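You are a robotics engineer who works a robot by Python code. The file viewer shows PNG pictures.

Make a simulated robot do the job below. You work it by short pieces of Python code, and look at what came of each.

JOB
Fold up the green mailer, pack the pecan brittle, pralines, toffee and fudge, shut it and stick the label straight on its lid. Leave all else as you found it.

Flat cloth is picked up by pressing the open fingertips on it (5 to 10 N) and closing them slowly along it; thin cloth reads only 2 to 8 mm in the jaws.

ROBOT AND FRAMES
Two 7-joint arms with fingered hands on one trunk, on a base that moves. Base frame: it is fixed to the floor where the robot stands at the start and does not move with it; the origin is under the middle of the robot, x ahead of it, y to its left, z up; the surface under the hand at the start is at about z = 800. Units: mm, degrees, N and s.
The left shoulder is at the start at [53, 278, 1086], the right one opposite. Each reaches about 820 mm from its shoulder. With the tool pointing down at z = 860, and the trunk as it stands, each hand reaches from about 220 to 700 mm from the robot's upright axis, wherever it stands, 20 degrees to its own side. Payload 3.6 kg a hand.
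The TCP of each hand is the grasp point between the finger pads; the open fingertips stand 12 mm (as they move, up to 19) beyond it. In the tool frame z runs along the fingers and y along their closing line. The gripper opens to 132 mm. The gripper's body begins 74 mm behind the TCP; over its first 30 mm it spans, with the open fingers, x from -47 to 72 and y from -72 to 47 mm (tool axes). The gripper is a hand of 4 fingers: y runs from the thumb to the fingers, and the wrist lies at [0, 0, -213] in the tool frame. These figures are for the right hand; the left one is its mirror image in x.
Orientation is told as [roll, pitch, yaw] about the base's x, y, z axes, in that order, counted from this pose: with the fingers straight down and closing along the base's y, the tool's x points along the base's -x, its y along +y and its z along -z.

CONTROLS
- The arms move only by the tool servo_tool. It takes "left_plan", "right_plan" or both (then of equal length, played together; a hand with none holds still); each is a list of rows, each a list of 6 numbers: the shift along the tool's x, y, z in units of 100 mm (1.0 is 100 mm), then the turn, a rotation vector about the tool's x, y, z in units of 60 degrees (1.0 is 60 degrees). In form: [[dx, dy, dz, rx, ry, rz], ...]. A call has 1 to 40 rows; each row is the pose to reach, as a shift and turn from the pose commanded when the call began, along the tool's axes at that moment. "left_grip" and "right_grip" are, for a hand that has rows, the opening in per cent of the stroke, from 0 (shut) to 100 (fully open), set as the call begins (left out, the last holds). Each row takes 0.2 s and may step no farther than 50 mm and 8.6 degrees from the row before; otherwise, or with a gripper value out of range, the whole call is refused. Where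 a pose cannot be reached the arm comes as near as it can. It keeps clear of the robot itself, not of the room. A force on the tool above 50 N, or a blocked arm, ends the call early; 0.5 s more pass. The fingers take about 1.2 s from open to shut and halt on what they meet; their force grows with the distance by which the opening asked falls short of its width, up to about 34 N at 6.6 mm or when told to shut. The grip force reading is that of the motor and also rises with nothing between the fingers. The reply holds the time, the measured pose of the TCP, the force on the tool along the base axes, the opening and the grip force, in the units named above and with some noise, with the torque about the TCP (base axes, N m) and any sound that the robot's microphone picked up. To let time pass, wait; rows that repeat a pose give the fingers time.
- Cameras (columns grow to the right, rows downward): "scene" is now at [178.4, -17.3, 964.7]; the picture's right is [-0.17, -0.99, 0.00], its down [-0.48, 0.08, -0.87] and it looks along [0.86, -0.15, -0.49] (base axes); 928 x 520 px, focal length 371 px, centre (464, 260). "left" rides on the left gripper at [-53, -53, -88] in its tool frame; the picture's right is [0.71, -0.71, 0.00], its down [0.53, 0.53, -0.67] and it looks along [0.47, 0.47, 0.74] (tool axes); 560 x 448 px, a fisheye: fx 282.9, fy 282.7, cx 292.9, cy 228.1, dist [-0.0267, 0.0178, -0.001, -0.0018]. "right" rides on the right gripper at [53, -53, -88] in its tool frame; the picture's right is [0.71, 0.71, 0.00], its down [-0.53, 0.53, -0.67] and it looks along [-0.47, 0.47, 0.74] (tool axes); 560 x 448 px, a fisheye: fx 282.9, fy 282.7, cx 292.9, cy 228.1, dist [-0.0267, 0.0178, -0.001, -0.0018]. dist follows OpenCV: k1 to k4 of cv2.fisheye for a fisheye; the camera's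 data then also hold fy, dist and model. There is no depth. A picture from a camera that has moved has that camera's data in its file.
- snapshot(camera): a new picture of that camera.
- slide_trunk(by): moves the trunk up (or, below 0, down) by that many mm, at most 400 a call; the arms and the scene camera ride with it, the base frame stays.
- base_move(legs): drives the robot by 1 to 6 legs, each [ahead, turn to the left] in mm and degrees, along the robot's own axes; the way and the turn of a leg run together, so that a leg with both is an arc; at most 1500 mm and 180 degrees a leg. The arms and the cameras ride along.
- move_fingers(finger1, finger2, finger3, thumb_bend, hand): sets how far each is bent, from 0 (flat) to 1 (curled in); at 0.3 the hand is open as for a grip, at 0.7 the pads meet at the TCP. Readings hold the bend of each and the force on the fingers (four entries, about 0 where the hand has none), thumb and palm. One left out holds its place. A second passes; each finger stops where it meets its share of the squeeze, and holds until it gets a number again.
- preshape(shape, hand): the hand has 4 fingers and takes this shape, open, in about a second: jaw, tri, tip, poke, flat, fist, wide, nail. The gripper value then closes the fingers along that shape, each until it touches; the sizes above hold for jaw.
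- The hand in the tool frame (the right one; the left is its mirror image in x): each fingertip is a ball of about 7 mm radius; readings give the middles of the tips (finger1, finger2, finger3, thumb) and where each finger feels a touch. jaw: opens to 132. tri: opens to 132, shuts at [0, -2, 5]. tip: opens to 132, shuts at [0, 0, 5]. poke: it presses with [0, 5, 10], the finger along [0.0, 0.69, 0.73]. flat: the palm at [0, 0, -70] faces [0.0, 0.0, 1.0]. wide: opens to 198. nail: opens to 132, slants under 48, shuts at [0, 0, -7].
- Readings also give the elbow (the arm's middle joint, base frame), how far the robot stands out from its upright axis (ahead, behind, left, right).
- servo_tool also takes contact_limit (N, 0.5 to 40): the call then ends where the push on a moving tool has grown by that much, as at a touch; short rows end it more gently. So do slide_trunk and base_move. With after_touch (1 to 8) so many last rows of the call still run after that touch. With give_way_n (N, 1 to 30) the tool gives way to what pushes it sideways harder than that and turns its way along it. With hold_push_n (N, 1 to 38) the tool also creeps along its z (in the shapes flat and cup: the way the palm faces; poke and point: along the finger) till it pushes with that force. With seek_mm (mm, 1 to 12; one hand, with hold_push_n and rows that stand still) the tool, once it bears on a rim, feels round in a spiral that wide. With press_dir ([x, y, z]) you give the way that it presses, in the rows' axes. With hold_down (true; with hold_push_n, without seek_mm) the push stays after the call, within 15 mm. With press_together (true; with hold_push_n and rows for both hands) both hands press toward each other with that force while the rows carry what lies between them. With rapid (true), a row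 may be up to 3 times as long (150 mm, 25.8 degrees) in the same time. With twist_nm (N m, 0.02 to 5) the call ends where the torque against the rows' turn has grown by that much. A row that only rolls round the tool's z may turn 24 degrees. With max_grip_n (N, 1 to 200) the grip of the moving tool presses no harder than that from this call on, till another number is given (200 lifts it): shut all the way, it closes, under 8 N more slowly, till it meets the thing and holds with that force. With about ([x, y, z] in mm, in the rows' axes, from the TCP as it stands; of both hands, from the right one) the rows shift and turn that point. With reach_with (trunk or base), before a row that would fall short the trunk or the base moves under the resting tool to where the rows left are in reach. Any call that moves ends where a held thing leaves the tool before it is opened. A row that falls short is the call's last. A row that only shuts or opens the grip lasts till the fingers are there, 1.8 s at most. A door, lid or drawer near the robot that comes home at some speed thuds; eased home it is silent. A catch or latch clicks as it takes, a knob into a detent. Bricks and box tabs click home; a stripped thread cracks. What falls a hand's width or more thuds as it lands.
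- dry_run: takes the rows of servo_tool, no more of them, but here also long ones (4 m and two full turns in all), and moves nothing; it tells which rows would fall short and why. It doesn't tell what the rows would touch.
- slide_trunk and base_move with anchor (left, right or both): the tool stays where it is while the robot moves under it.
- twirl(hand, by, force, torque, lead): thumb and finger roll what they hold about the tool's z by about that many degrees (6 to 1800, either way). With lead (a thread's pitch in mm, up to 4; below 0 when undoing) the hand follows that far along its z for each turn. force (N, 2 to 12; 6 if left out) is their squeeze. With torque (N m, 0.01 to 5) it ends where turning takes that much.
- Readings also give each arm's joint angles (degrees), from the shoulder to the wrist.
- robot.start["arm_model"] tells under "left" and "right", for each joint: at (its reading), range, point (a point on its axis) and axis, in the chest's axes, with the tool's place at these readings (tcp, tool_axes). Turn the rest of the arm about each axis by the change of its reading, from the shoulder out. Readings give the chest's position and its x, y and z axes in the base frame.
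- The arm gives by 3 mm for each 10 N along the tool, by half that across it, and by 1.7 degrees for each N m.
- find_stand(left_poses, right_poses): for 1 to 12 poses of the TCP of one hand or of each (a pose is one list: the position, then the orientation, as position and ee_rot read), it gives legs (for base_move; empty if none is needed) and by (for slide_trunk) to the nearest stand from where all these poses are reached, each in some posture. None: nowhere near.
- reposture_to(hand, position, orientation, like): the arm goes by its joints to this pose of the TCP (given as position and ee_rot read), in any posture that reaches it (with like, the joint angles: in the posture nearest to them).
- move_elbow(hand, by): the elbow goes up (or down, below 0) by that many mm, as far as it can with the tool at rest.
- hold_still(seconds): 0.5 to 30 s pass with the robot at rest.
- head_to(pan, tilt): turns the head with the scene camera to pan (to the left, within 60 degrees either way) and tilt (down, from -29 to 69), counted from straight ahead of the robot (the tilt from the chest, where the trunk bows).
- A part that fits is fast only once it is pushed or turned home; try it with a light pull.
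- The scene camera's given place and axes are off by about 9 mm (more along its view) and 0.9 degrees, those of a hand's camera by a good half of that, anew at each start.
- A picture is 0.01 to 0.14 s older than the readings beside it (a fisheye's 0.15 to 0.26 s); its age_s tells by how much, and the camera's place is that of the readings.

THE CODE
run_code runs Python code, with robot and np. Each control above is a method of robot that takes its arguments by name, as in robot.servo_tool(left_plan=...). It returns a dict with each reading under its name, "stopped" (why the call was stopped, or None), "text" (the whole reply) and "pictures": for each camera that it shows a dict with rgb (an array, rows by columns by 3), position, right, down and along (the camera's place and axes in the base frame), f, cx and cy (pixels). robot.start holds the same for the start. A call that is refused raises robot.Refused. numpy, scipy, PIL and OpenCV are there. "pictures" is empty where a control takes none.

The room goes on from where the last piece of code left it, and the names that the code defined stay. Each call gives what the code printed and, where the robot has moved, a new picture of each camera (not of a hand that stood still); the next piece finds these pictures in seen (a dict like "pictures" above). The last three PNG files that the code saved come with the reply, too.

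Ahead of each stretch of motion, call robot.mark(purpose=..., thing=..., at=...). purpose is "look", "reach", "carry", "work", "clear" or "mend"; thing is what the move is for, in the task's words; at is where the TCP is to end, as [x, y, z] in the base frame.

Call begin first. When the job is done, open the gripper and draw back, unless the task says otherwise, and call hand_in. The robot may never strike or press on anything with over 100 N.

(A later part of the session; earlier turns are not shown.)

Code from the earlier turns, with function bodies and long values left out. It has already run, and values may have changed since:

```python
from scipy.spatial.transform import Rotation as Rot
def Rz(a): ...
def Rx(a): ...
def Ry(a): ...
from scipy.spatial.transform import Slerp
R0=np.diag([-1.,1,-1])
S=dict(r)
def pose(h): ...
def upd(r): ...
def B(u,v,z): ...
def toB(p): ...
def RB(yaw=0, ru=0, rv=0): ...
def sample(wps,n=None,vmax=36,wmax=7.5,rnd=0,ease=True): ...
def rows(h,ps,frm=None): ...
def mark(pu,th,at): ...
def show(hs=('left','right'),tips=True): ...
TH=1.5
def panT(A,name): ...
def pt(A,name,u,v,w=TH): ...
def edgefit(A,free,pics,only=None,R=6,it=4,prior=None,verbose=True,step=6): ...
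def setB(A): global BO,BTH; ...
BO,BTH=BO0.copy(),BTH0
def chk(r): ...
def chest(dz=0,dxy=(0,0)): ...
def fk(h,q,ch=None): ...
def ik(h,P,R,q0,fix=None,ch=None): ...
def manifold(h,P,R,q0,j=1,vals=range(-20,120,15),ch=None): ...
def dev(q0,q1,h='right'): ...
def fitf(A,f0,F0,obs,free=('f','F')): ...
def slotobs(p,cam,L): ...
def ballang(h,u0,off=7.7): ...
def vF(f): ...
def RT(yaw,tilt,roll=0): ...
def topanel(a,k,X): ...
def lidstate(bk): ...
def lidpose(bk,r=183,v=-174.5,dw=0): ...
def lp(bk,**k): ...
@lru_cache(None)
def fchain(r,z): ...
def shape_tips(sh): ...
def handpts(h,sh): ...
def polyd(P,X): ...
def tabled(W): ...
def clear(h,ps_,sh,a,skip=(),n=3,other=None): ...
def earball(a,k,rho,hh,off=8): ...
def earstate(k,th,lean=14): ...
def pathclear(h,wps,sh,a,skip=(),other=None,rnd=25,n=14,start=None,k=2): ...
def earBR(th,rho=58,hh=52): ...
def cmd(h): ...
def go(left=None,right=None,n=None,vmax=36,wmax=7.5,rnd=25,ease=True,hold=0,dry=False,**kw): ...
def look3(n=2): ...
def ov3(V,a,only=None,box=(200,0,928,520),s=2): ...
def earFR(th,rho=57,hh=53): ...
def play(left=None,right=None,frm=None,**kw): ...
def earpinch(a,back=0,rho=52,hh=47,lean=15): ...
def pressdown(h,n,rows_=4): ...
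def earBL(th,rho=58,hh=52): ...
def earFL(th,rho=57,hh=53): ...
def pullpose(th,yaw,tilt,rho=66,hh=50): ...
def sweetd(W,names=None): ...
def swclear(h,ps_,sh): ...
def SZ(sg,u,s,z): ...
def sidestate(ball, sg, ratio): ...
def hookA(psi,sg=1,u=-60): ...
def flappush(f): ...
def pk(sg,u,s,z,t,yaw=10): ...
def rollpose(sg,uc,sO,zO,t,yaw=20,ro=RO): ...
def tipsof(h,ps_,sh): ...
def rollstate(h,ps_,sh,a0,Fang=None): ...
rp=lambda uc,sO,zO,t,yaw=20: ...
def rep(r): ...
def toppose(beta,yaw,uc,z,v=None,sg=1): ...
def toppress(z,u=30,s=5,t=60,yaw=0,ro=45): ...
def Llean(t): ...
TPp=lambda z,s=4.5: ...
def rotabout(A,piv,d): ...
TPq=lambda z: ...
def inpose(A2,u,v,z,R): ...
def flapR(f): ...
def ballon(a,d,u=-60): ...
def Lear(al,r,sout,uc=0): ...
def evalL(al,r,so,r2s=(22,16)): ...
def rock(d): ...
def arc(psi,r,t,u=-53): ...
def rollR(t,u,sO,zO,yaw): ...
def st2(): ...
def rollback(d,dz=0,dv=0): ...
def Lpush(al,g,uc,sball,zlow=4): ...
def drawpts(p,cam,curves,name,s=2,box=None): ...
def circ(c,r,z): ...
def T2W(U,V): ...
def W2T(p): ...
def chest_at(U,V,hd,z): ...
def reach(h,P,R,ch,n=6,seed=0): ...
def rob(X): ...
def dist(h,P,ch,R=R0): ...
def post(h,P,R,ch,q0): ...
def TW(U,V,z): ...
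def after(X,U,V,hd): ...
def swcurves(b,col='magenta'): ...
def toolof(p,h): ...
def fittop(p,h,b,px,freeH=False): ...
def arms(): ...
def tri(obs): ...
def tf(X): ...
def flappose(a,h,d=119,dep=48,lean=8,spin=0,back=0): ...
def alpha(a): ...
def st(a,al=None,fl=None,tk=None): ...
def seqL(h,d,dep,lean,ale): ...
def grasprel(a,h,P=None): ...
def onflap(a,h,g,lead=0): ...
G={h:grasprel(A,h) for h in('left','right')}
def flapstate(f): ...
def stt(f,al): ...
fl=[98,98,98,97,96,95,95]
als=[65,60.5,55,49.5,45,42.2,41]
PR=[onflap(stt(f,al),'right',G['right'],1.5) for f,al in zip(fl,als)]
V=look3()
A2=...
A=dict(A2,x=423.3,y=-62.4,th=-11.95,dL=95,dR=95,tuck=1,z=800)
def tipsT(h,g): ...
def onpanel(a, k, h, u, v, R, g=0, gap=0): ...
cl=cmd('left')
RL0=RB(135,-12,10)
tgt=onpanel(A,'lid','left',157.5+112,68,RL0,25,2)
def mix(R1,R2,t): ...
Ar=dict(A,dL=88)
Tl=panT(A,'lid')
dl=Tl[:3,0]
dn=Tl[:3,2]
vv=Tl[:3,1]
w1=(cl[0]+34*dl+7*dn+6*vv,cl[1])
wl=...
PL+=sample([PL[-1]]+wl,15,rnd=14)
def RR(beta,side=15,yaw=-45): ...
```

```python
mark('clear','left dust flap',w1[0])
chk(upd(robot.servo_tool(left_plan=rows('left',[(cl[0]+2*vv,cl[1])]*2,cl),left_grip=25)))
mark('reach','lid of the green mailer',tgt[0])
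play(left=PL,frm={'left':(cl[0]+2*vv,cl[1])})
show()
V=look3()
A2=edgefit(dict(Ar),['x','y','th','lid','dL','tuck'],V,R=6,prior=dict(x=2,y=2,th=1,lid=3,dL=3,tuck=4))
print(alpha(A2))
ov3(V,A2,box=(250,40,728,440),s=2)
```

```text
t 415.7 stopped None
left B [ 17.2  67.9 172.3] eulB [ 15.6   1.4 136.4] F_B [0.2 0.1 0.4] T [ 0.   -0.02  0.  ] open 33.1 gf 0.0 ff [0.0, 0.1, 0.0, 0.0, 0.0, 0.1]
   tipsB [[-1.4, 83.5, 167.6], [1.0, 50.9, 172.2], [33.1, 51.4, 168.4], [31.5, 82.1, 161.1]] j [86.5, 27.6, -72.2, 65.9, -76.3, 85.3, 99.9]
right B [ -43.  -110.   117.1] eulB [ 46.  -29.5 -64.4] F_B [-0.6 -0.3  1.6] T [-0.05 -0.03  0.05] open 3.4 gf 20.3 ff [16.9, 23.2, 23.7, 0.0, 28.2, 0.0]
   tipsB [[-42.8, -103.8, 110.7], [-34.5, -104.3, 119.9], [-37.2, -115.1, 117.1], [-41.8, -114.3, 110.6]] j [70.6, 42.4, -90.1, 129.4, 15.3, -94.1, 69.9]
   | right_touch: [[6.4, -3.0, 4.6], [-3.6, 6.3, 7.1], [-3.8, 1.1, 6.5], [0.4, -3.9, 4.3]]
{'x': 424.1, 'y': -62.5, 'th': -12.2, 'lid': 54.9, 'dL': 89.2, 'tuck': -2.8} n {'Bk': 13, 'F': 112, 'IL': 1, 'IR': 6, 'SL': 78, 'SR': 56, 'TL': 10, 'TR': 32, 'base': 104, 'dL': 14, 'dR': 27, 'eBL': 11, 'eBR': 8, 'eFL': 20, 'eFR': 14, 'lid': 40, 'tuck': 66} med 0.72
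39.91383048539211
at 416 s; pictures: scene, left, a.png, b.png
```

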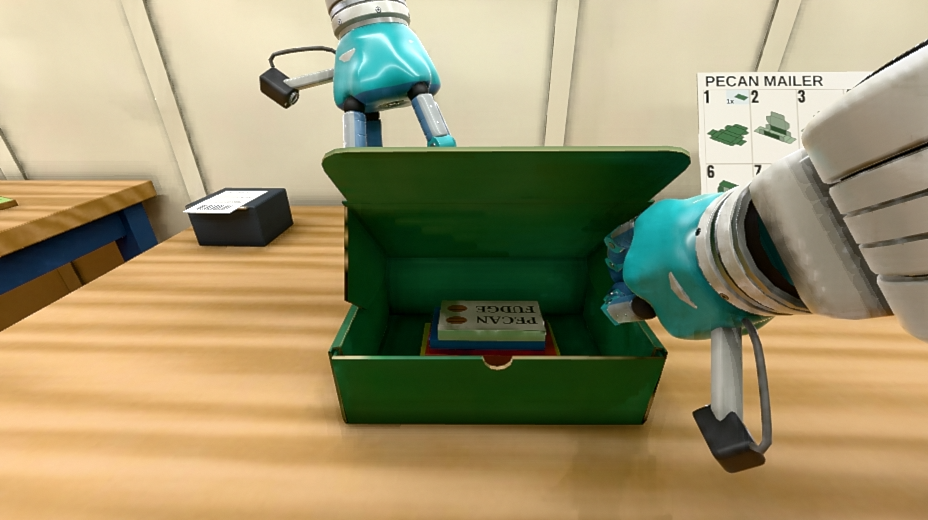

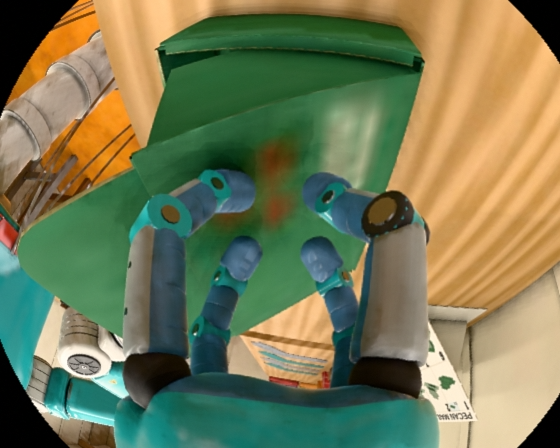

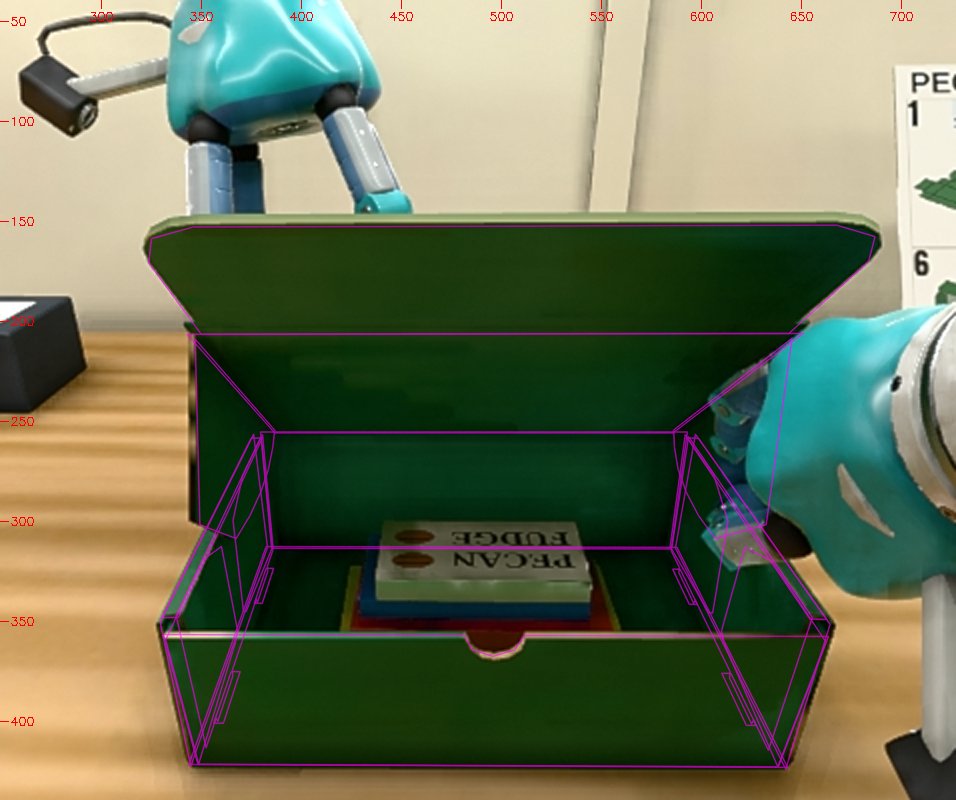

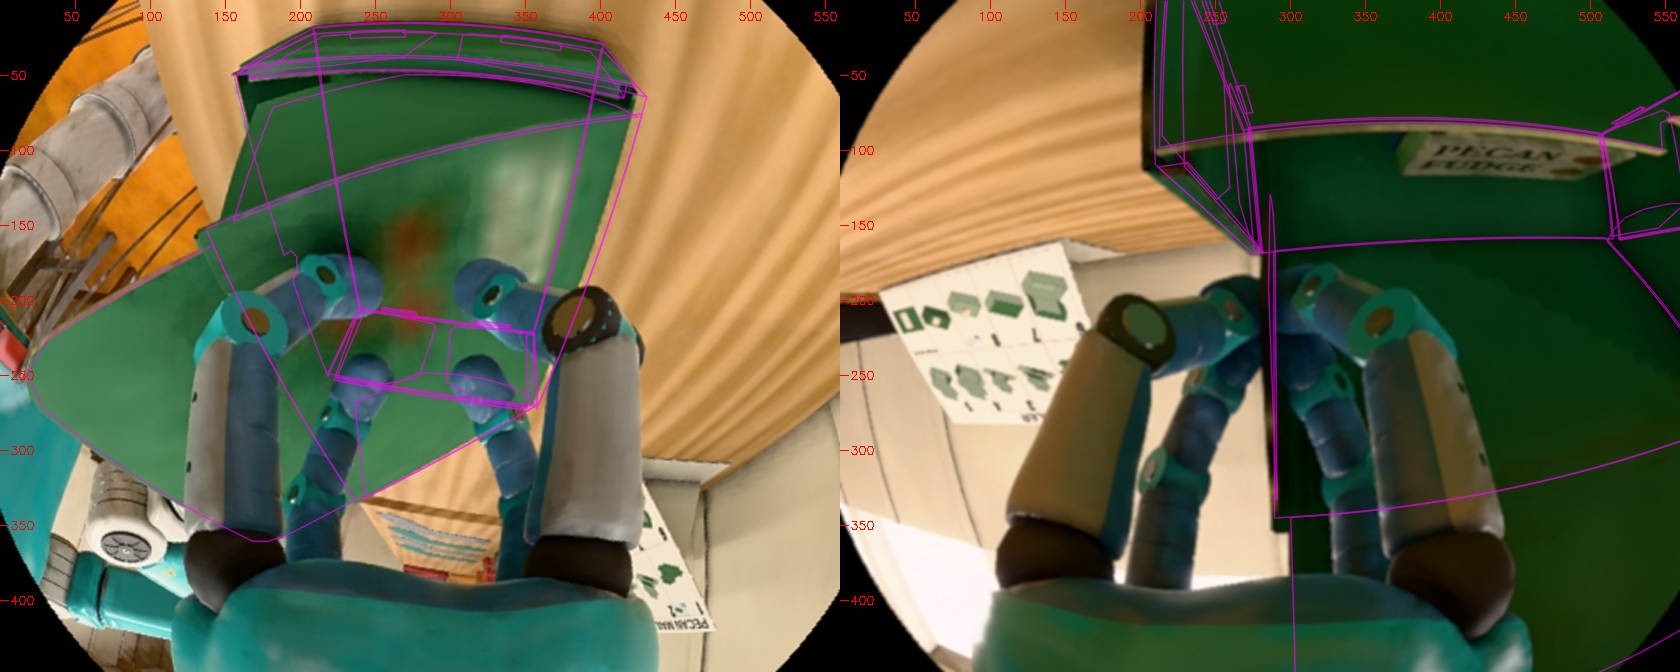

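```python
A=dict(A2,dL=88,dR=88,tuck=-1); A['lid']=180-A['Bk']-41; setB(A)
Tl=panT(A,'lid'); dl=Tl[:3,0]; dn=Tl[:3,2]; vv=Tl[:3,1]
cr=cmd('right')
R1=RR(-5)
tg=onpanel(st(A,42),'tuck','right',313+61,-25,R1,0,5)
w1=(cr[0]+34*dl+7*dn-6*vv,cr[1])
wr=[w1,(B(-67,-174,139),mix(cr[1],R1,0.12)),(B(-50,-172,225),mix(cr[1],R1,0.7)),(B(-55,-120,252),mix(cr[1],R1,0.92)),(tg[0]+Rz(BTH)@np.array([6,-8,12]),R1),tg]
PR=[(cr[0]+(w1[0]-cr[0])*t,cr[1]) for t in(0.2,0.55,0.92)]
PR+=sample([PR[-1]]+wr,15,rnd=14)
for i,p in enumerate(PR): print(toB(p[0]).round(0),clear('right',p,25 if i<12 else 5,st(A,42),n=2,other=('left',pose('left'),25)))
print(robot.dry_run(right_plan=rows('right',PR,cr))['text'])
print(np.abs(np.diff(np.array(rows('right',PR,cr)),axis=0))[:,3:].max()*60)
```

```text
[ -48. -111.  119.] [(3.9, 'dR', 'tip3'), (13.7, 'SR', 'f3l2')]
[ -59. -113.  125.] [(7.2, 'dR', 'tip2'), (19.3, 'tuck', 'f1l1')]
[ -70. -115.  131.] [(15.0, 'dR', 'tip1'), (22.3, 'tuck', 'f1l1')]
[ -72. -124.  133.] [(11.9, 'dR', 'tip1'), (21.1, 'tuck', 'f1l1')]
[ -70. -146.  136.] [(14.7, 'dR', 'tip1'), (17.3, 'tuck', 'f1l1')]
[ -67. -171.  142.] [(27.5, 'tuck', 'f1l1'), (31.6, 'dR', 'f1l2')]
[ -63. -174.  157.] [(27.4, 'tuck', 'f1l1'), (31.7, 'lid', 'f1l2')]
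[ -61. -173.  172.] [(30.8, 'tuck', 'f1l1'), (32.1, 'lid', 'f1l2')]
[ -58. -173.  187.] [(34.8, 'tuck', 'f1l2'), (36.0, 'lid', 'f1l2')]
[ -55. -173.  202.] [(30.8, 'tuck', 'f0l1'), (40.8, 'lid', 'tip1')]
[ -52. -172.  217.] [(29.2, 'tuck', 'f0l2'), (47.7, 'lid', 'tip1')]
[ -51. -161.  231.] [(24.9, 'tuck', 'f0l2'), (50.5, 'lid', 'tip1')]
[ -53. -137.  243.] [(21.5, 'tuck', 'tip0'), (54.5, 'lid', 'tip1')]
[ -55. -111.  252.] [(18.4, 'tuck', 'tip3'), (58.2, 'lid', 'tip2')]
[-55. -82. 252.] [(15.6, 'tuck', 'f3l2'), (58.4, 'lid', 'tip2')]
[-55. -54. 252.] [(15.7, 'tuck', 'tip3'), (58.4, 'lid', 'tip2')]
[-58. -32. 248.] [(10.7, 'tuck', 'tip3'), (54.9, 'lid', 'tip2')]
[-62. -26. 240.] [(2.8, 'tuck', 'tip3'), (49.6, 'lid', 'tip2')]
every row is in reach
right fingertips at the last pose, as now bent (base frame): [[354.0, -67.0, 1038.0], [366.0, -69.0, 1036.0], [361.0, -79.0, 1034.0], [353.0, -77.0, 1035.0]]
4.8696
at 416 s; pictures: scene
```

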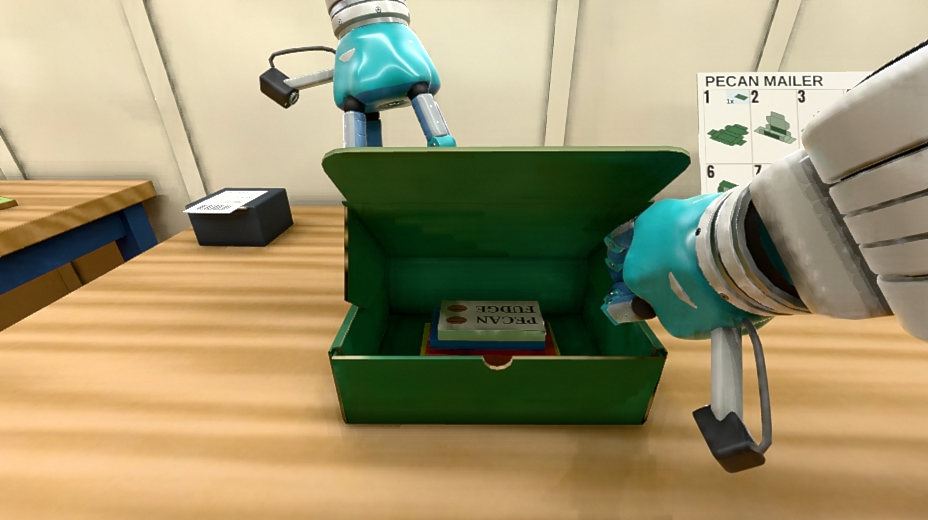

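```python
tg=onpanel(st(A,42),'tuck','right',313+60,-25,R1,25,5)
wr=[w1,(B(-67,-174,139),mix(cr[1],R1,0.12)),(B(-50,-172,228),mix(cr[1],R1,0.7)),(B(-53,-122,256),mix(cr[1],R1,0.92)),(tg[0]+Rz(BTH)@np.array([3,-15,8]),R1),tg]
PR=[(cr[0]+(w1[0]-cr[0])*t,cr[1]) for t in(0.2,0.55,0.92)]
PR+=sample([PR[-1]]+wr,14,rnd=14)
print(min(clear('right',p,25,st(A,42),n=1)[0] for p in PR[2:-1]))
mark('clear','right dust flap',w1[0])
chk(upd(robot.servo_tool(right_plan=rows('right',[(cr[0]-2*vv,cr[1])]*2,cr),right_grip=25)))
mark('reach','tuck flap of the lid',tg[0])
play(right=PR,frm={'right':(cr[0]-2*vv,cr[1])})
show()
V=look3()
A2=edgefit(dict(A),['x','y','th','lid','tuck'],V,R=6,prior=dict(x=2,y=2,th=1,lid=3,dL=3,tuck=3))
print(alpha(A2))
ov3(V,A2,box=(250,40,728,440),s=2)
```

```text
(9.4, 'tuck', 'tip3')
t 421.2 stopped None
left B [ 16.6  68.4 174.5] eulB [ 15.6   1.4 136.6] F_B [ 2.  -0.4  1.4] T [ 0.02  0.01 -0.01] open 33.6 gf 0.0 ff [1.8, 0.0, 0.1, 0.0, 0.1, 0.0]
   tipsB [[-1.3, 84.3, 169.2], [0.5, 51.4, 174.4], [32.6, 51.9, 170.6], [30.9, 82.7, 163.3]] j [86.4, 27.5, -72.3, 65.8, -76.3, 85.3, 99.8]
right B [-54.5 -26.1 249. ] eulB [  7.1  14.  -44.9] F_B [ 0.  -0.5  0.4] T [-0.01 -0.01  0.  ] open 33.5 gf 0.1 ff [0.0, 0.0, 0.0, 0.1, 0.0, 0.1]
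   tipsB [[-70.4, -9.6, 249.4], [-37.5, -9.0, 247.3], [-38.9, -41.0, 239.2], [-72.3, -41.5, 242.1]] j [93.6, 42.1, -73.4, 95.3, 108.1, -78.1, 28.3]
   | left_touch: [[-28.6, 3.9, 9.3], -, -, -]
{'x': 424.0, 'y': -62.8, 'th': -12.2, 'lid': 52.9, 'tuck': -1.7} n {'Bk': 26, 'F': 134, 'IL': 8, 'IR': 11, 'SL': 99, 'SR': 44, 'TL': 17, 'TR': 17, 'base': 89, 'dL': 25, 'dR': 41, 'eBL': 13, 'eBR': 5, 'eFL': 42, 'eFR': 18, 'lid': 49, 'tuck': 82} med 0.69
41.89919257922564
at 421 s; pictures: scene, right, a.png, b.png
```

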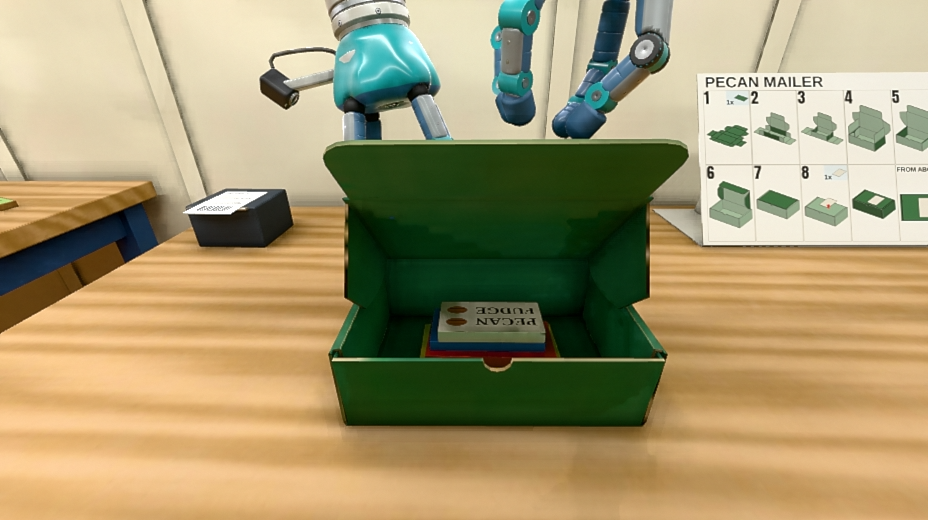

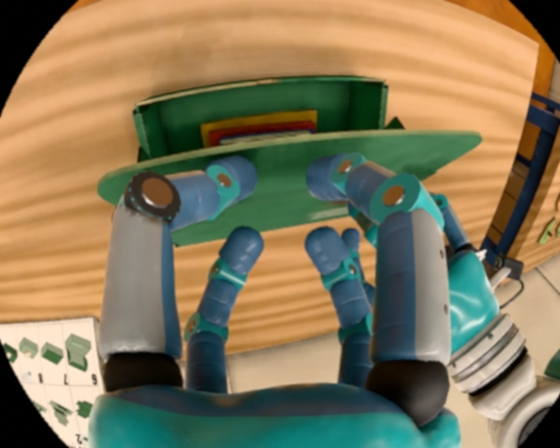

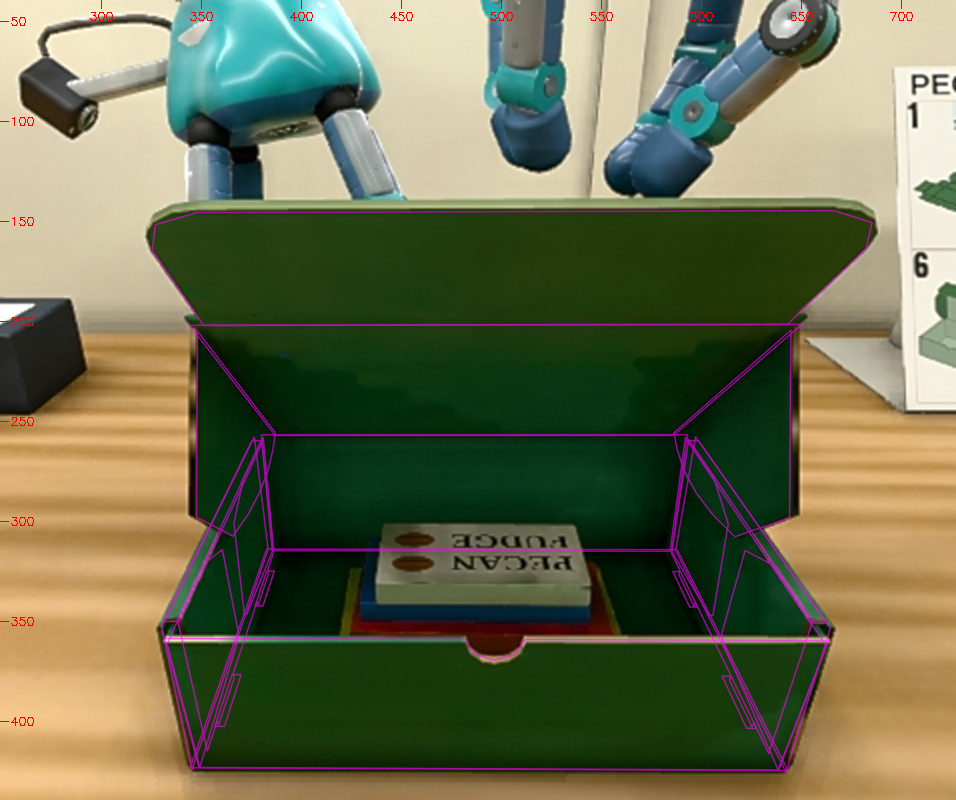

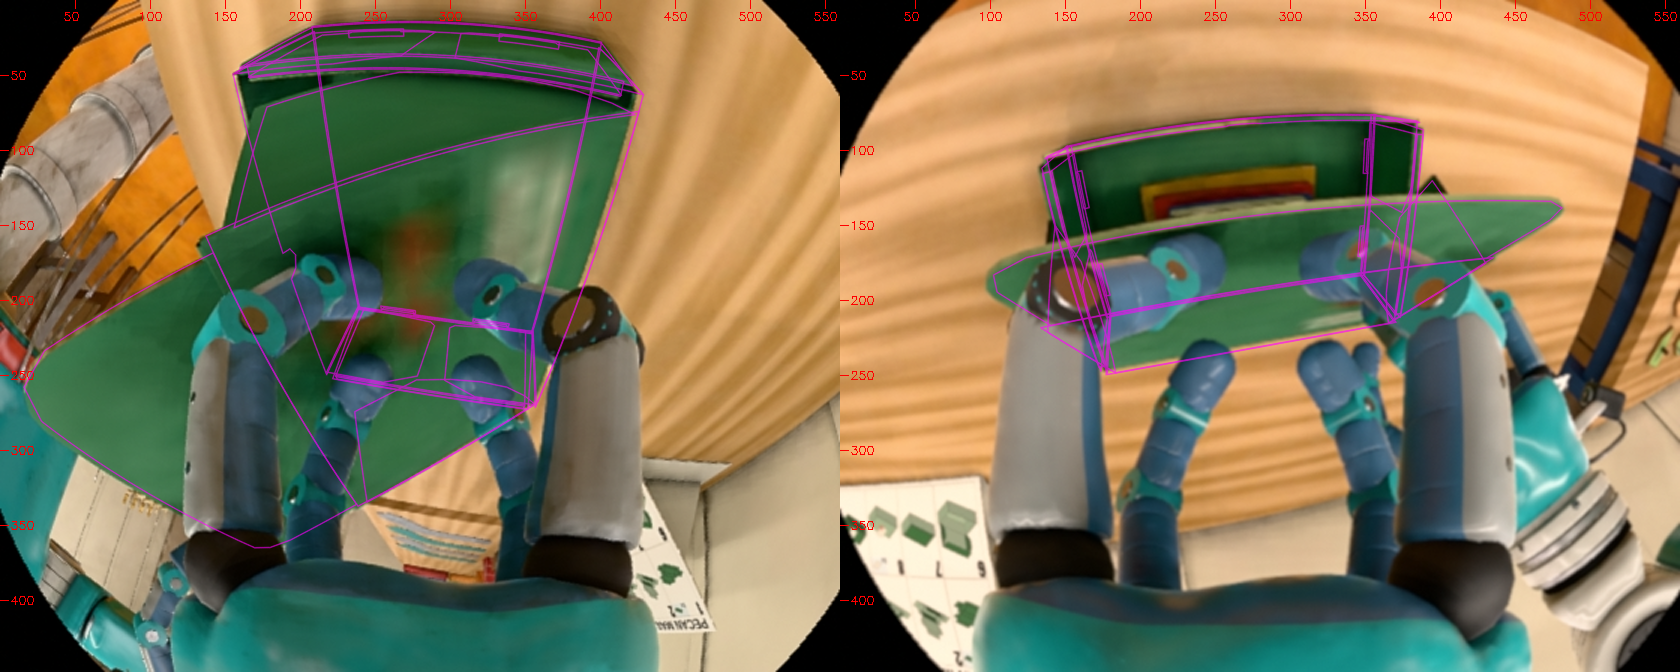

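```python
A=dict(A2); setB(A); alF=alpha(A)
def betaf(th): return np.interp(th,[0,25,50,75,100],[-7,1,12,23,34])
def sf(th): return np.interp(th,[0,25,50,75,100],[62,61,58.5,55.5,52])
def tuckpose(th,al=None,s=None,beta=None,gap=0): return onpanel(st(A,al or alF,None,th),'tuck','right',313+(s or sf(th)),-25,RR(betaf(th) if beta is None else beta,13),1,gap)
PR=[tuckpose(-2,gap=10),tuckpose(-2,gap=4)]+[tuckpose(t) for t in(0,6,14,23,32,40,46,48)]
mark('work','tuck flap of the lid',PR[-1][0])
play(right=PR,right_grip=1)
show()
V=look3()
A2=edgefit(dict(A,tuck=48),['x','y','th','lid','tuck'],V,R=8,prior=dict(x=2,y=2,th=1,lid=6,dL=3,tuck=15))
print(alpha(A2))
ov3(V,A2,box=(250,40,728,440),s=2)
```

```text
t 423.7 stopped None
left B [ 16.4  68.7 174.3] eulB [ 15.5   1.4 136.7] F_B [ 0.3 -0.3  0.3] T [-0.    0.02  0.  ] open 33.1 gf 0.1 ff [0.0, 0.0, 0.1, 0.0, 0.0, 0.0]
   tipsB [[-0.7, 84.1, 168.7], [0.3, 51.7, 174.2], [32.4, 52.3, 170.4], [30.7, 83.0, 163.1]] j [86.9, 27.8, -72.0, 66.1, -76.1, 85.7, 100.1]
right B [-88.6 -27.4 191.4] eulB [ 17.2   1.2 -43.6] F_B [0.1 0.7 1.8] T [0.01 0.   0.  ] open 0.0 gf 20.5 ff [0.0, 0.0, 0.1, 0.0, 0.1, 0.0]
   tipsB [[-91.9, -22.3, 184.8], [-84.2, -23.2, 186.7], [-83.1, -31.0, 186.9], [-90.3, -28.9, 184.7]] j [93.9, 44.9, -81.5, 117.2, 84.3, -67.6, 48.4]
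{'x': 423.8, 'y': -62.8, 'th': -12.2, 'lid': 53.8, 'tuck': 46.3} n {'Bk': 16, 'F': 159, 'IL': 4, 'IR': 7, 'SL': 96, 'SR': 41, 'TL': 17, 'TR': 16, 'base': 112, 'dL': 14, 'dR': 12, 'eBL': 12, 'eBR': 9, 'eFL': 38, 'eFR': 26, 'lid': 6, 'tuck': 34} med 0.4
40.9456174256582
at 424 s; pictures: scene, right, a.png, b.png
```

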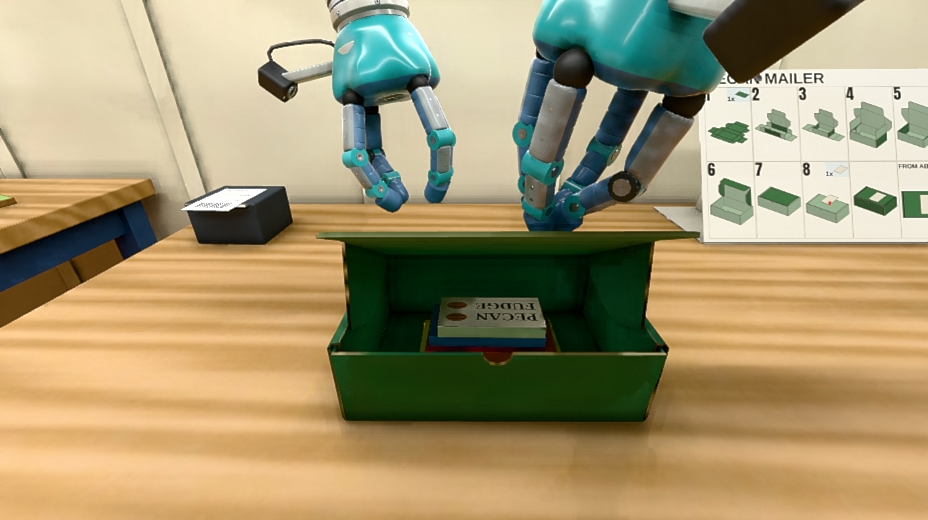

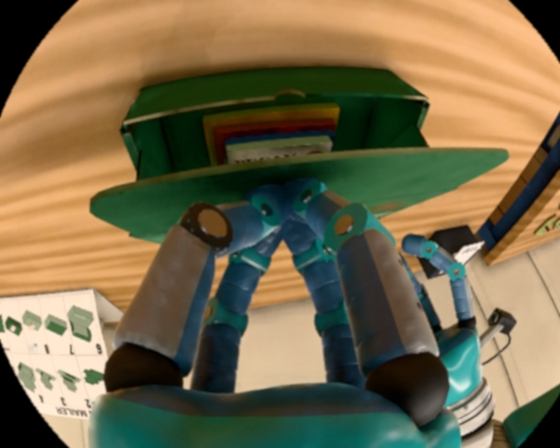

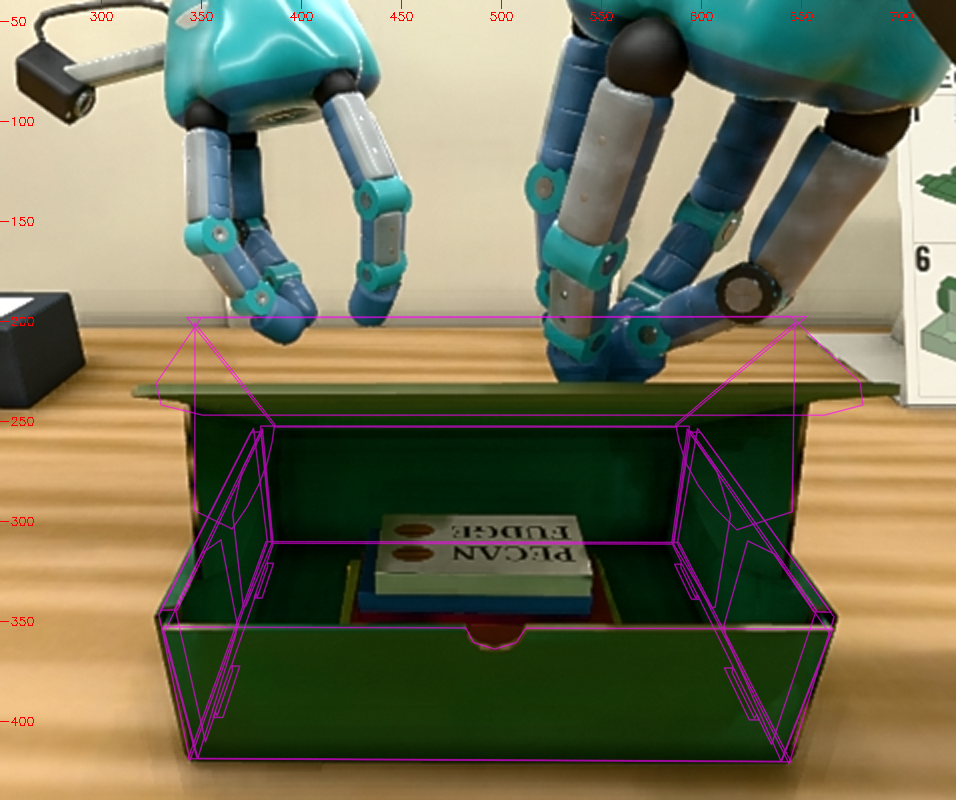

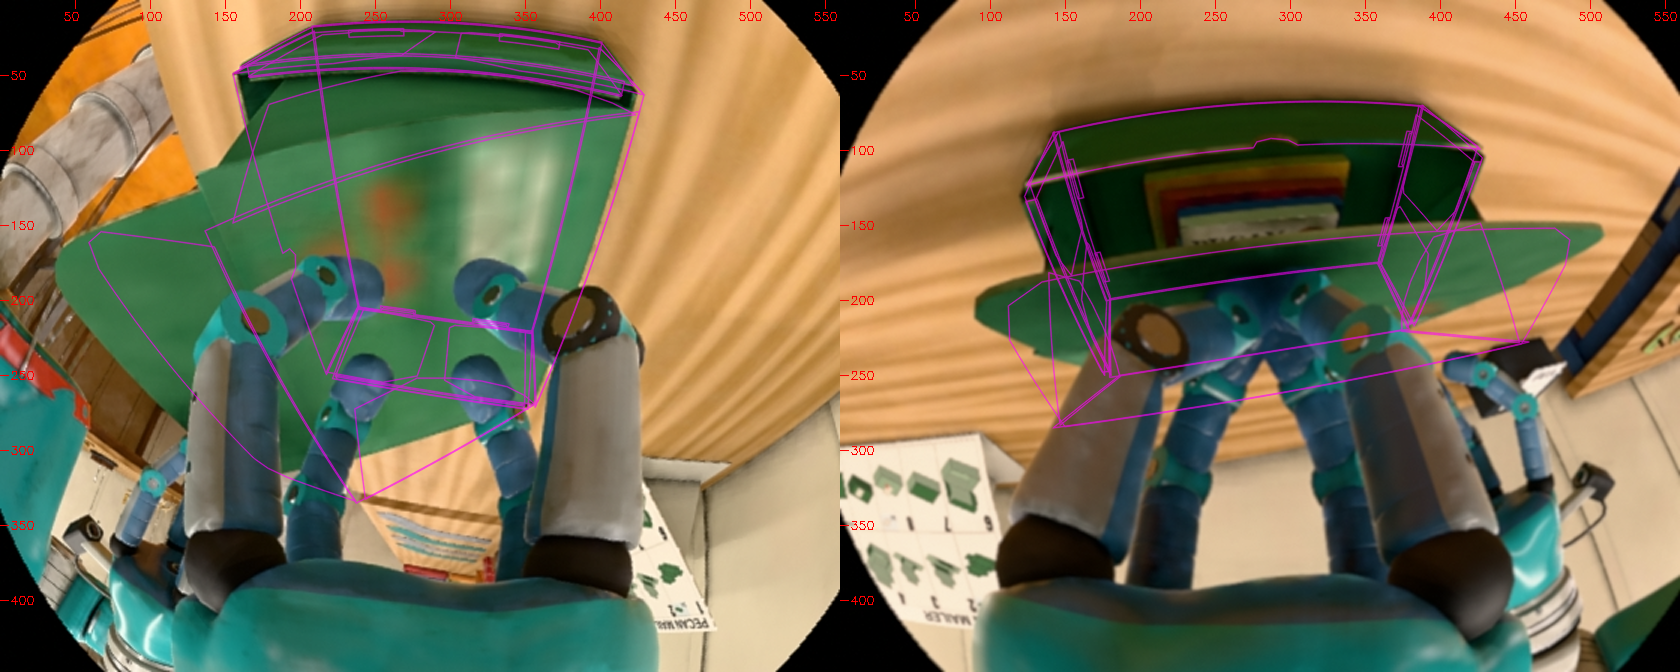

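```python
A2=edgefit(st(A,30,None,2),['x','y','th','lid','tuck'],V,R=10,it=5,prior=dict(x=2,y=2,th=1,lid=6,dL=3,tuck=15))
print(alpha(A2))
ov3(V,A2,box=(250,140,728,440),s=2)
p,R=pose('right')
T=panT(A2,'tuck'); print([((p+R@np.array(t)-T[:3,3])@T[:3,:3]-[313,0,0]).round(1) for t in S['right_fingertips']])
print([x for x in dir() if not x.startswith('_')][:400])
```

```text
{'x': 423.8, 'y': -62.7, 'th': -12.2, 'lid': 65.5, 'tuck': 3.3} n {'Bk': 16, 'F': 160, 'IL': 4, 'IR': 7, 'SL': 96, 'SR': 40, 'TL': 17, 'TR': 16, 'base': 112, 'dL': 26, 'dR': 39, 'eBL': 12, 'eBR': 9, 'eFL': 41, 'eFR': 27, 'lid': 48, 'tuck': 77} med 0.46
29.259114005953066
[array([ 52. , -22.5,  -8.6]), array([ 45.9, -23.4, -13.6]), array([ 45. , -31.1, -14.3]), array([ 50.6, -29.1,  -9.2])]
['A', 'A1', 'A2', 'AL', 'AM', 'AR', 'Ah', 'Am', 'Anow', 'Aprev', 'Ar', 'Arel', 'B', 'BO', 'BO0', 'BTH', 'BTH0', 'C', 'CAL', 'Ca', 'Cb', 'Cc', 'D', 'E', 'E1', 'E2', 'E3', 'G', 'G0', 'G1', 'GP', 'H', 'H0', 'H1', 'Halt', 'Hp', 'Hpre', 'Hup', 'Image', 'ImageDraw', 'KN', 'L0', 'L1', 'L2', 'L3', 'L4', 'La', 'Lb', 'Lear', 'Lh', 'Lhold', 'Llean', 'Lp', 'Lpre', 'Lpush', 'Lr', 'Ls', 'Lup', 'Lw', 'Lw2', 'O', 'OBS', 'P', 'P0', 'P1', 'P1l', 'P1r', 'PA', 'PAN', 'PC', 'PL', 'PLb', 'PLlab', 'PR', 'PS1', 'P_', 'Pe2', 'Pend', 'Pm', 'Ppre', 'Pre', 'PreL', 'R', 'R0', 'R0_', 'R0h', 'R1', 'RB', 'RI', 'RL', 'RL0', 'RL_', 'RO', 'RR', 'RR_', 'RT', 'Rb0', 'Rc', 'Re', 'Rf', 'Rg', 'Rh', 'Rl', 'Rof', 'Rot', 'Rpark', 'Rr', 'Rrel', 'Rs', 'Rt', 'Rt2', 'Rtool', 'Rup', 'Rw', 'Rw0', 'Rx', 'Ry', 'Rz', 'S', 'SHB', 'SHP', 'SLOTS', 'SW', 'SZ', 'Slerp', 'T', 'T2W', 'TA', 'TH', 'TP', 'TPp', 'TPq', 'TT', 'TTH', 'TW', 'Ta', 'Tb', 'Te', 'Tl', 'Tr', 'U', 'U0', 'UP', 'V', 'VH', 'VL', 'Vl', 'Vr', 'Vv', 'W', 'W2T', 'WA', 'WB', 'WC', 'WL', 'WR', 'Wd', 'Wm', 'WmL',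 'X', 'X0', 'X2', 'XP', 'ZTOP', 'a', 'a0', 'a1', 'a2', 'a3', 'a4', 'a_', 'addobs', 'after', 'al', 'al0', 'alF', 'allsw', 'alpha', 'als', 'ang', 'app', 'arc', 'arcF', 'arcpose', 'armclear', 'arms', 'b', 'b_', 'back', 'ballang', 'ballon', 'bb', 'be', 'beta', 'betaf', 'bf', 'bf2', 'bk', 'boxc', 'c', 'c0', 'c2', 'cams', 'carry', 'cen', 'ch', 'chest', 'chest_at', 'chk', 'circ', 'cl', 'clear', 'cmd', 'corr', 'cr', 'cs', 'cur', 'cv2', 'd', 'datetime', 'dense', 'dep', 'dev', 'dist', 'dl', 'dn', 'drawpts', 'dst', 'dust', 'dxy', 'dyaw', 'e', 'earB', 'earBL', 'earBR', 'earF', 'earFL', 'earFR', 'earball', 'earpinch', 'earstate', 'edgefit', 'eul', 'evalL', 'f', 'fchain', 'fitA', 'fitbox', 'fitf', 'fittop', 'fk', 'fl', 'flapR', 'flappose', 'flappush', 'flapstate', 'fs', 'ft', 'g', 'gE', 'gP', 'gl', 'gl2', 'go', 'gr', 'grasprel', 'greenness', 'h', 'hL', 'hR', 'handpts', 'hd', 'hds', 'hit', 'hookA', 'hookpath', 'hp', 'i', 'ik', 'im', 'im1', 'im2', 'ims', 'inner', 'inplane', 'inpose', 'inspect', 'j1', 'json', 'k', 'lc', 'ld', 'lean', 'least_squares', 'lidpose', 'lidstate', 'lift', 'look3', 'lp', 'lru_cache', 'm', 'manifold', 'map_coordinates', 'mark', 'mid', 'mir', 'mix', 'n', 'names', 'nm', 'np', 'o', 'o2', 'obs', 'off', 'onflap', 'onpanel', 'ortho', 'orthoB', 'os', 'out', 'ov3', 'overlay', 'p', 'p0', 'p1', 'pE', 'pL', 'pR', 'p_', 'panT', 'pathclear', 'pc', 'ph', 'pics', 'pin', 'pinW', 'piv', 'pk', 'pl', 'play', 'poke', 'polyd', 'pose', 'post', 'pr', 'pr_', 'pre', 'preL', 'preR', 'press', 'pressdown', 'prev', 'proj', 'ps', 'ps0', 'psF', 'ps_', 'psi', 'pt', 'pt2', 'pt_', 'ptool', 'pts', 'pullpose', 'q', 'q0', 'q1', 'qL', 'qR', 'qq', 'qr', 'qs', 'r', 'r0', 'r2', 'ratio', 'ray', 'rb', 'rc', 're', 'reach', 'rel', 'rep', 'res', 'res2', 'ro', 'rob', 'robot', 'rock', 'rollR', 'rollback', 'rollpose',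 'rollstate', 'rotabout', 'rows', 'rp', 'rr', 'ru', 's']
at 424 s; pictures: a.png, b.png
```

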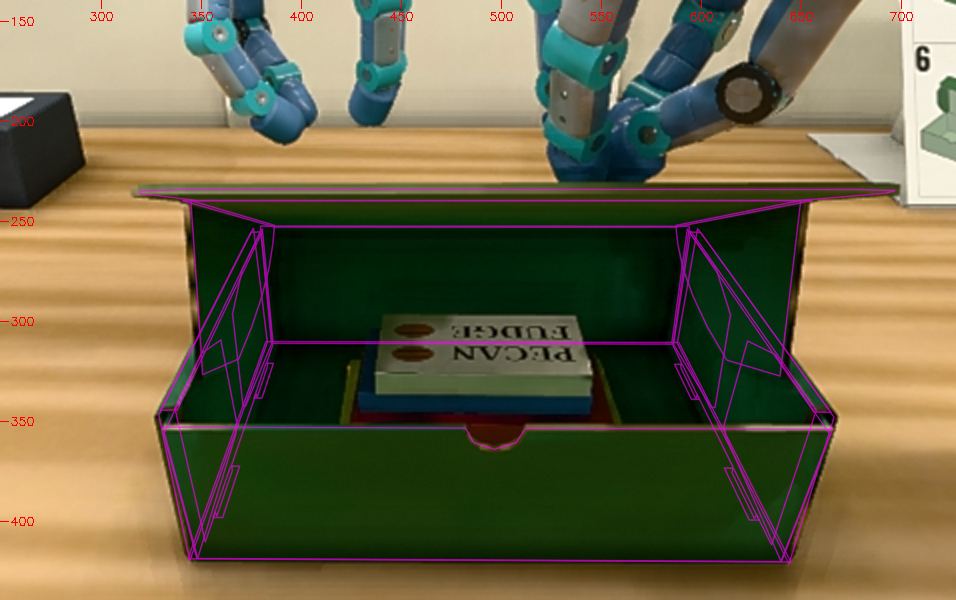

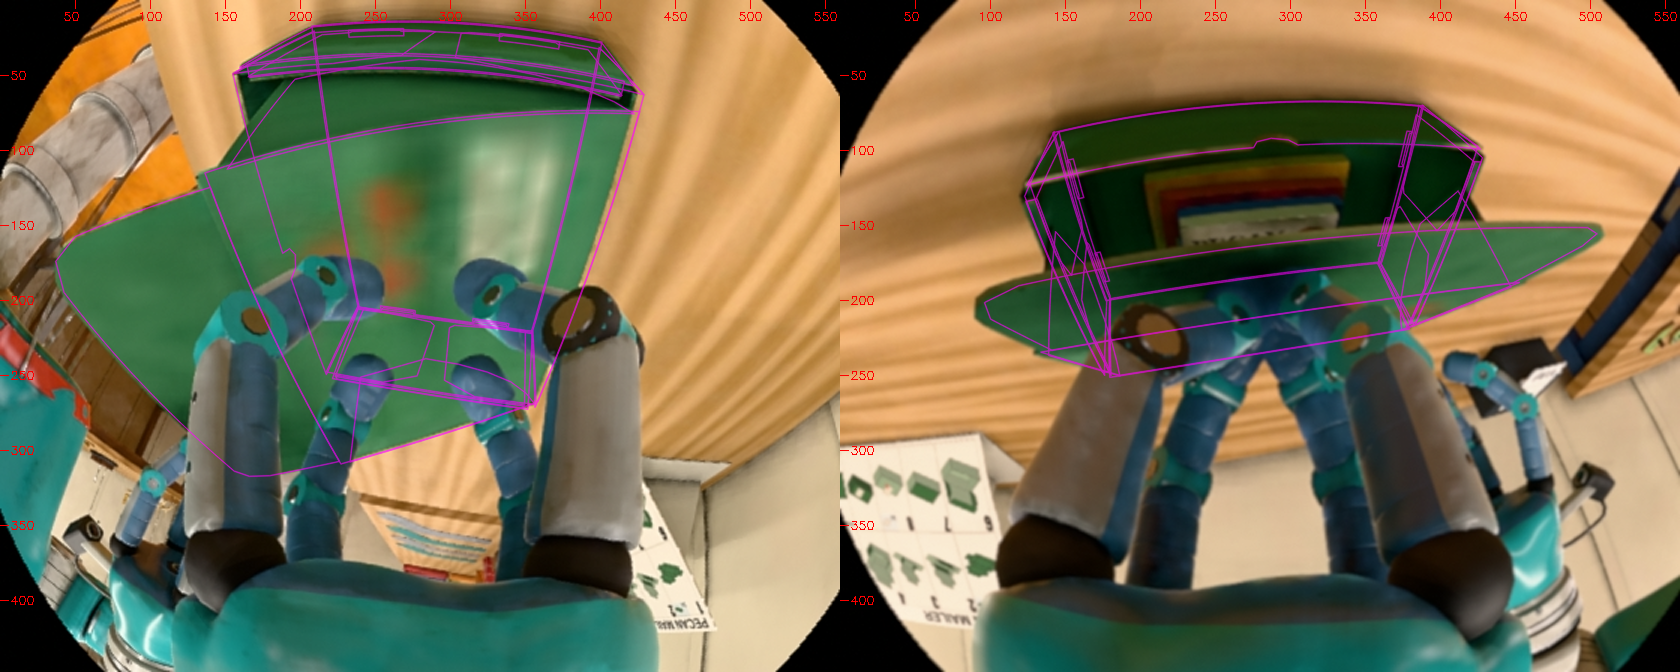

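```python
A=dict(A2); setB(A); print(alpha(A))
for g in(25,35,45,60):
    c=fchain(round(7+0.66*g,1),5); d_=c[2]-c[3]; print(g,c.round(1).tolist(),np.degrees(np.arctan2(d_[0],-d_[1])).round(0))
def hookpose(a,g,tilt,fi=None,s=15,v=100,gap=0,yaw=90,pit=0,alr=None):
    # orientation fixed to the lid: lean to the left by tilt
    Rl=Rz(BTH)@Ry(alr if alr is not None else alpha(a))
    R=Rl@Ry(pit)@Rx(-tilt)@Rz(yaw)@R0
    t=tipsT('left',g); T=panT(a,'tuck')
    if fi is None: fi=int(np.argmax((t@R.T)@panT(a,'lid')[:3,2]))
    P=(T@np.array([313+s,v,TH+7+gap,1]))[:3]
    return (P-R@t[fi],R),fi
for g in(35,45):
  for tilt in(50,60,70):
    print('g',g,'tilt',tilt)
    for th in(3,30,58):
        a=st(A,31,None,th); P,fi=hookpose(a,g,tilt,pit=-10)
        Rp=onpanel(a,'tuck','right',313+53,-25,RR(betaf(th),13),1)
        print('  ',th,fi,toB(P[0]).round(0),clear('left',P,g,a,skip=[(f'tip{fi}','tuck')],n=4,other=('right',Rp,1)))
```

```text
29.259114005953066
25 [[36.0, -80.0], [47.8, -33.5], [37.2, -7.5], [23.5, 5.0]] 48.0
35 [[36.0, -80.0], [52.0, -34.8], [43.2, -8.2], [30.1, 5.0]] 45.0
45 [[36.0, -80.0], [55.7, -36.2], [48.9, -9.1], [36.7, 5.0]] 41.0
60 [[36.0, -80.0], [60.0, -38.4], [56.7, -10.6], [46.6, 5.0]] 33.0
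g 35 tilt 50
   3 0 [-54.  84. 182.] [(-0.0, 'tuck', 'f0l2'), (8.8, 'lid', 'f0l2'), (15.3, 'dL', 'f0l2'), (60.4, 'other', 'f2l2')]
   30 0 [-52.  84. 175.] [(-0.1, 'tuck', 'f0l2'), (5.7, 'lid', 'tip3'), (12.1, 'dL', 'f0l2'), (61.4, 'IL', 'f0l2')]
   58 0 [-47.  84. 169.] [(-0.2, 'tuck', 'f0l2'), (3.1, 'lid', 'tip3'), (5.9, 'dL', 'f0l2'), (55.1, 'IL', 'f0l2')]
g 35 tilt 60
   3 0 [-53.  89. 185.] [(1.0, 'tuck', 'f0l2'), (8.9, 'lid', 'tip0'), (15.7, 'dL', 'f0l2'), (66.1, 'IL', 'f0l2')]
   30 0 [-51.  89. 177.] [(0.9, 'tuck', 'f0l2'), (8.7, 'lid', 'tip3'), (12.6, 'dL', 'f0l2'), (58.4, 'IL', 'f0l2')]
   58 0 [-46.  89. 171.] [(0.5, 'tuck', 'f0l2'), (6.1, 'lid', 'tip3'), (6.3, 'dL', 'f0l2'), (52.2, 'IL', 'f0l2')]
g 35 tilt 70
   3 0 [-53.  94. 186.] [(2.0, 'tuck', 'f0l2'), (8.9, 'lid', 'tip0'), (16.2, 'dL', 'f0l2'), (62.8, 'IL', 'f0l1')]
   30 0 [-51.  94. 178.] [(1.9, 'tuck', 'f0l2'), (8.9, 'lid', 'tip0'), (13.1, 'dL', 'f0l2'), (55.1, 'IL', 'f0l1')]
   58 0 [-46.  94. 172.] [(1.2, 'tuck', 'f0l2'), (6.7, 'dL', 'f0l2'), (8.3, 'lid', 'tip3'), (48.9, 'IL', 'f0l1')]
g 45 tilt 50
   3 0 [-52.  80. 187.] [(-0.5, 'tuck', 'f0l2'), (8.6, 'lid', 'f0l2'), (15.1, 'dL', 'f0l2'), (52.0, 'other', 'f2l2')]
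   30 0 [-50.  80. 180.] [(-0.5, 'tuck', 'f0l2'), (8.7, 'lid', 'f0l2'), (12.0, 'dL', 'f0l2'), (57.0, 'other', 'tip2')]
   58 0 [-45.  80. 173.] [(-0.5, 'tuck', 'f0l2'), (5.7, 'dL', 'f0l2'), (8.2, 'lid', 'f0l1'), (56.3, 'IL', 'f0l2')]
g 45 tilt 60
   3 0 [-51.  86. 190.] [(0.6, 'tuck', 'f0l2'), (8.9, 'lid', 'tip0'), (15.5, 'dL', 'f0l2'), (61.1, 'other', 'tip2')]
   30 0 [-49.  86. 182.] [(0.5, 'tuck', 'f0l2'), (8.9, 'lid', 'tip0'), (12.4, 'dL', 'f0l2'), (59.6, 'IL', 'f0l2')]
   58 0 [-44.  86. 176.] [(0.2, 'tuck', 'f0l2'), (6.1, 'dL', 'f0l2'), (8.9, 'lid', 'tip0'), (53.3, 'IL', 'f0l2')]
g 45 tilt 70
   3 0 [-50.  92. 192.] [(1.6, 'tuck', 'f0l2'), (8.9, 'lid', 'tip0'), (16.0, 'dL', 'f0l2'), (64.4, 'IL', 'f0l2')]
   30 0 [-49.  92. 184.] [(1.5, 'tuck', 'f0l2'), (8.9, 'lid', 'tip0'), (12.9, 'dL', 'f0l2'), (56.7, 'IL', 'f0l2')]
   58 0 [-43.  92. 178.] [(0.9, 'tuck', 'f0l2'), (6.6, 'dL', 'f0l2'), (8.9, 'lid', 'tip0'), (50.5, 'IL', 'f0l2')]
at 424 s; pictures: none, as the robot has not moved
```

```python
al1=alpha(A); vv=Rz(BTH)@np.array([0,1.,0]); dn=panT(A,'lid')[:3,2]
H,fi=hookpose(A,45,53,pit=-10,gap=3.5,s=14,v=99,alr=31)
Hpre=(H[0]+27*vv+1*dn,H[1])
cl=cmd('left')
wl=[(B(-15,105,198),mix(cl[1],H[1],0.55)),(Hpre[0]+4*vv-8*dn,H[1]),Hpre,H]
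pathclear('left',wl,45,A,n=14,rnd=8,other=('right',pose('right'),1),k=2)
print(go(left=wl,rnd=8,dry=True), sample([cl]+wl,'need',rnd=8))
q=np.array(S['left_joint angles'],float); q,e=ik('left',*H,q); print(q.round(0),e,toB(H[0]+H[1]@np.array([0,0,-213])).round(0))
```

```text
0 [ 12.  74. 178.] [(23.0, 'lid', 'tip0'), (27.2, 'dL', 'tip0')]
  1 [  7.  79. 181.] [(22.4, 'lid', 'tip0'), (24.4, 'dL', 'tip0')]
  2 [  3.  84. 185.] [(21.8, 'lid', 'tip0'), (22.4, 'dL', 'tip0')]
  3 [ -2.  90. 188.] [(21.3, 'dL', 'tip0'), (21.3, 'lid', 'tip0')]
  4 [ -6.  95. 191.] [(21.2, 'dL', 'tip0'), (21.2, 'lid', 'tip0')]
  5 [-11. 100. 195.] [(22.0, 'lid', 'tip0'), (22.1, 'dL', 'tip0')]
  6 [-16. 104. 197.] [(22.2, 'lid', 'tip0'), (22.8, 'dL', 'tip0')]
  7 [-22. 106. 196.] [(18.3, 'lid', 'tip0'), (19.5, 'dL', 'tip0')]
  8 [-28. 107. 194.] [(14.1, 'lid', 'tip0'), (16.3, 'dL', 'tip0')]
  9 [-34. 109. 192.] [(11.2, 'lid', 'tip0'), (14.5, 'dL', 'tip0')]
  10 [-41. 110. 189.] [(10.0, 'lid', 'tip0'), (12.9, 'tuck', 'tip0')]
  11 [-47. 111. 187.] [(10.9, 'lid', 'tip0'), (12.2, 'tuck', 'tip0')]
  12 [-55. 102. 179.] [(6.3, 'tuck', 'tip1'), (11.0, 'lid', 'tip0')]
  13 [-55.  81. 180.] [(3.3, 'tuck', 'tip0'), (9.9, 'lid', 'f0l2')]
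every row is in reach
left fingertips at the last pose, as now bent (base frame): [[382.0, 40.0, 960.0], [364.0, 28.0, 985.0], [389.0, 10.0, 994.0], [407.0, 20.0, 969.0]] 11
[ 54.  42. -46.  93. -66.  68.  56.] 0.0001223199784641228 [ -9. 251. 300.]
at 424 s; pictures: scene
```

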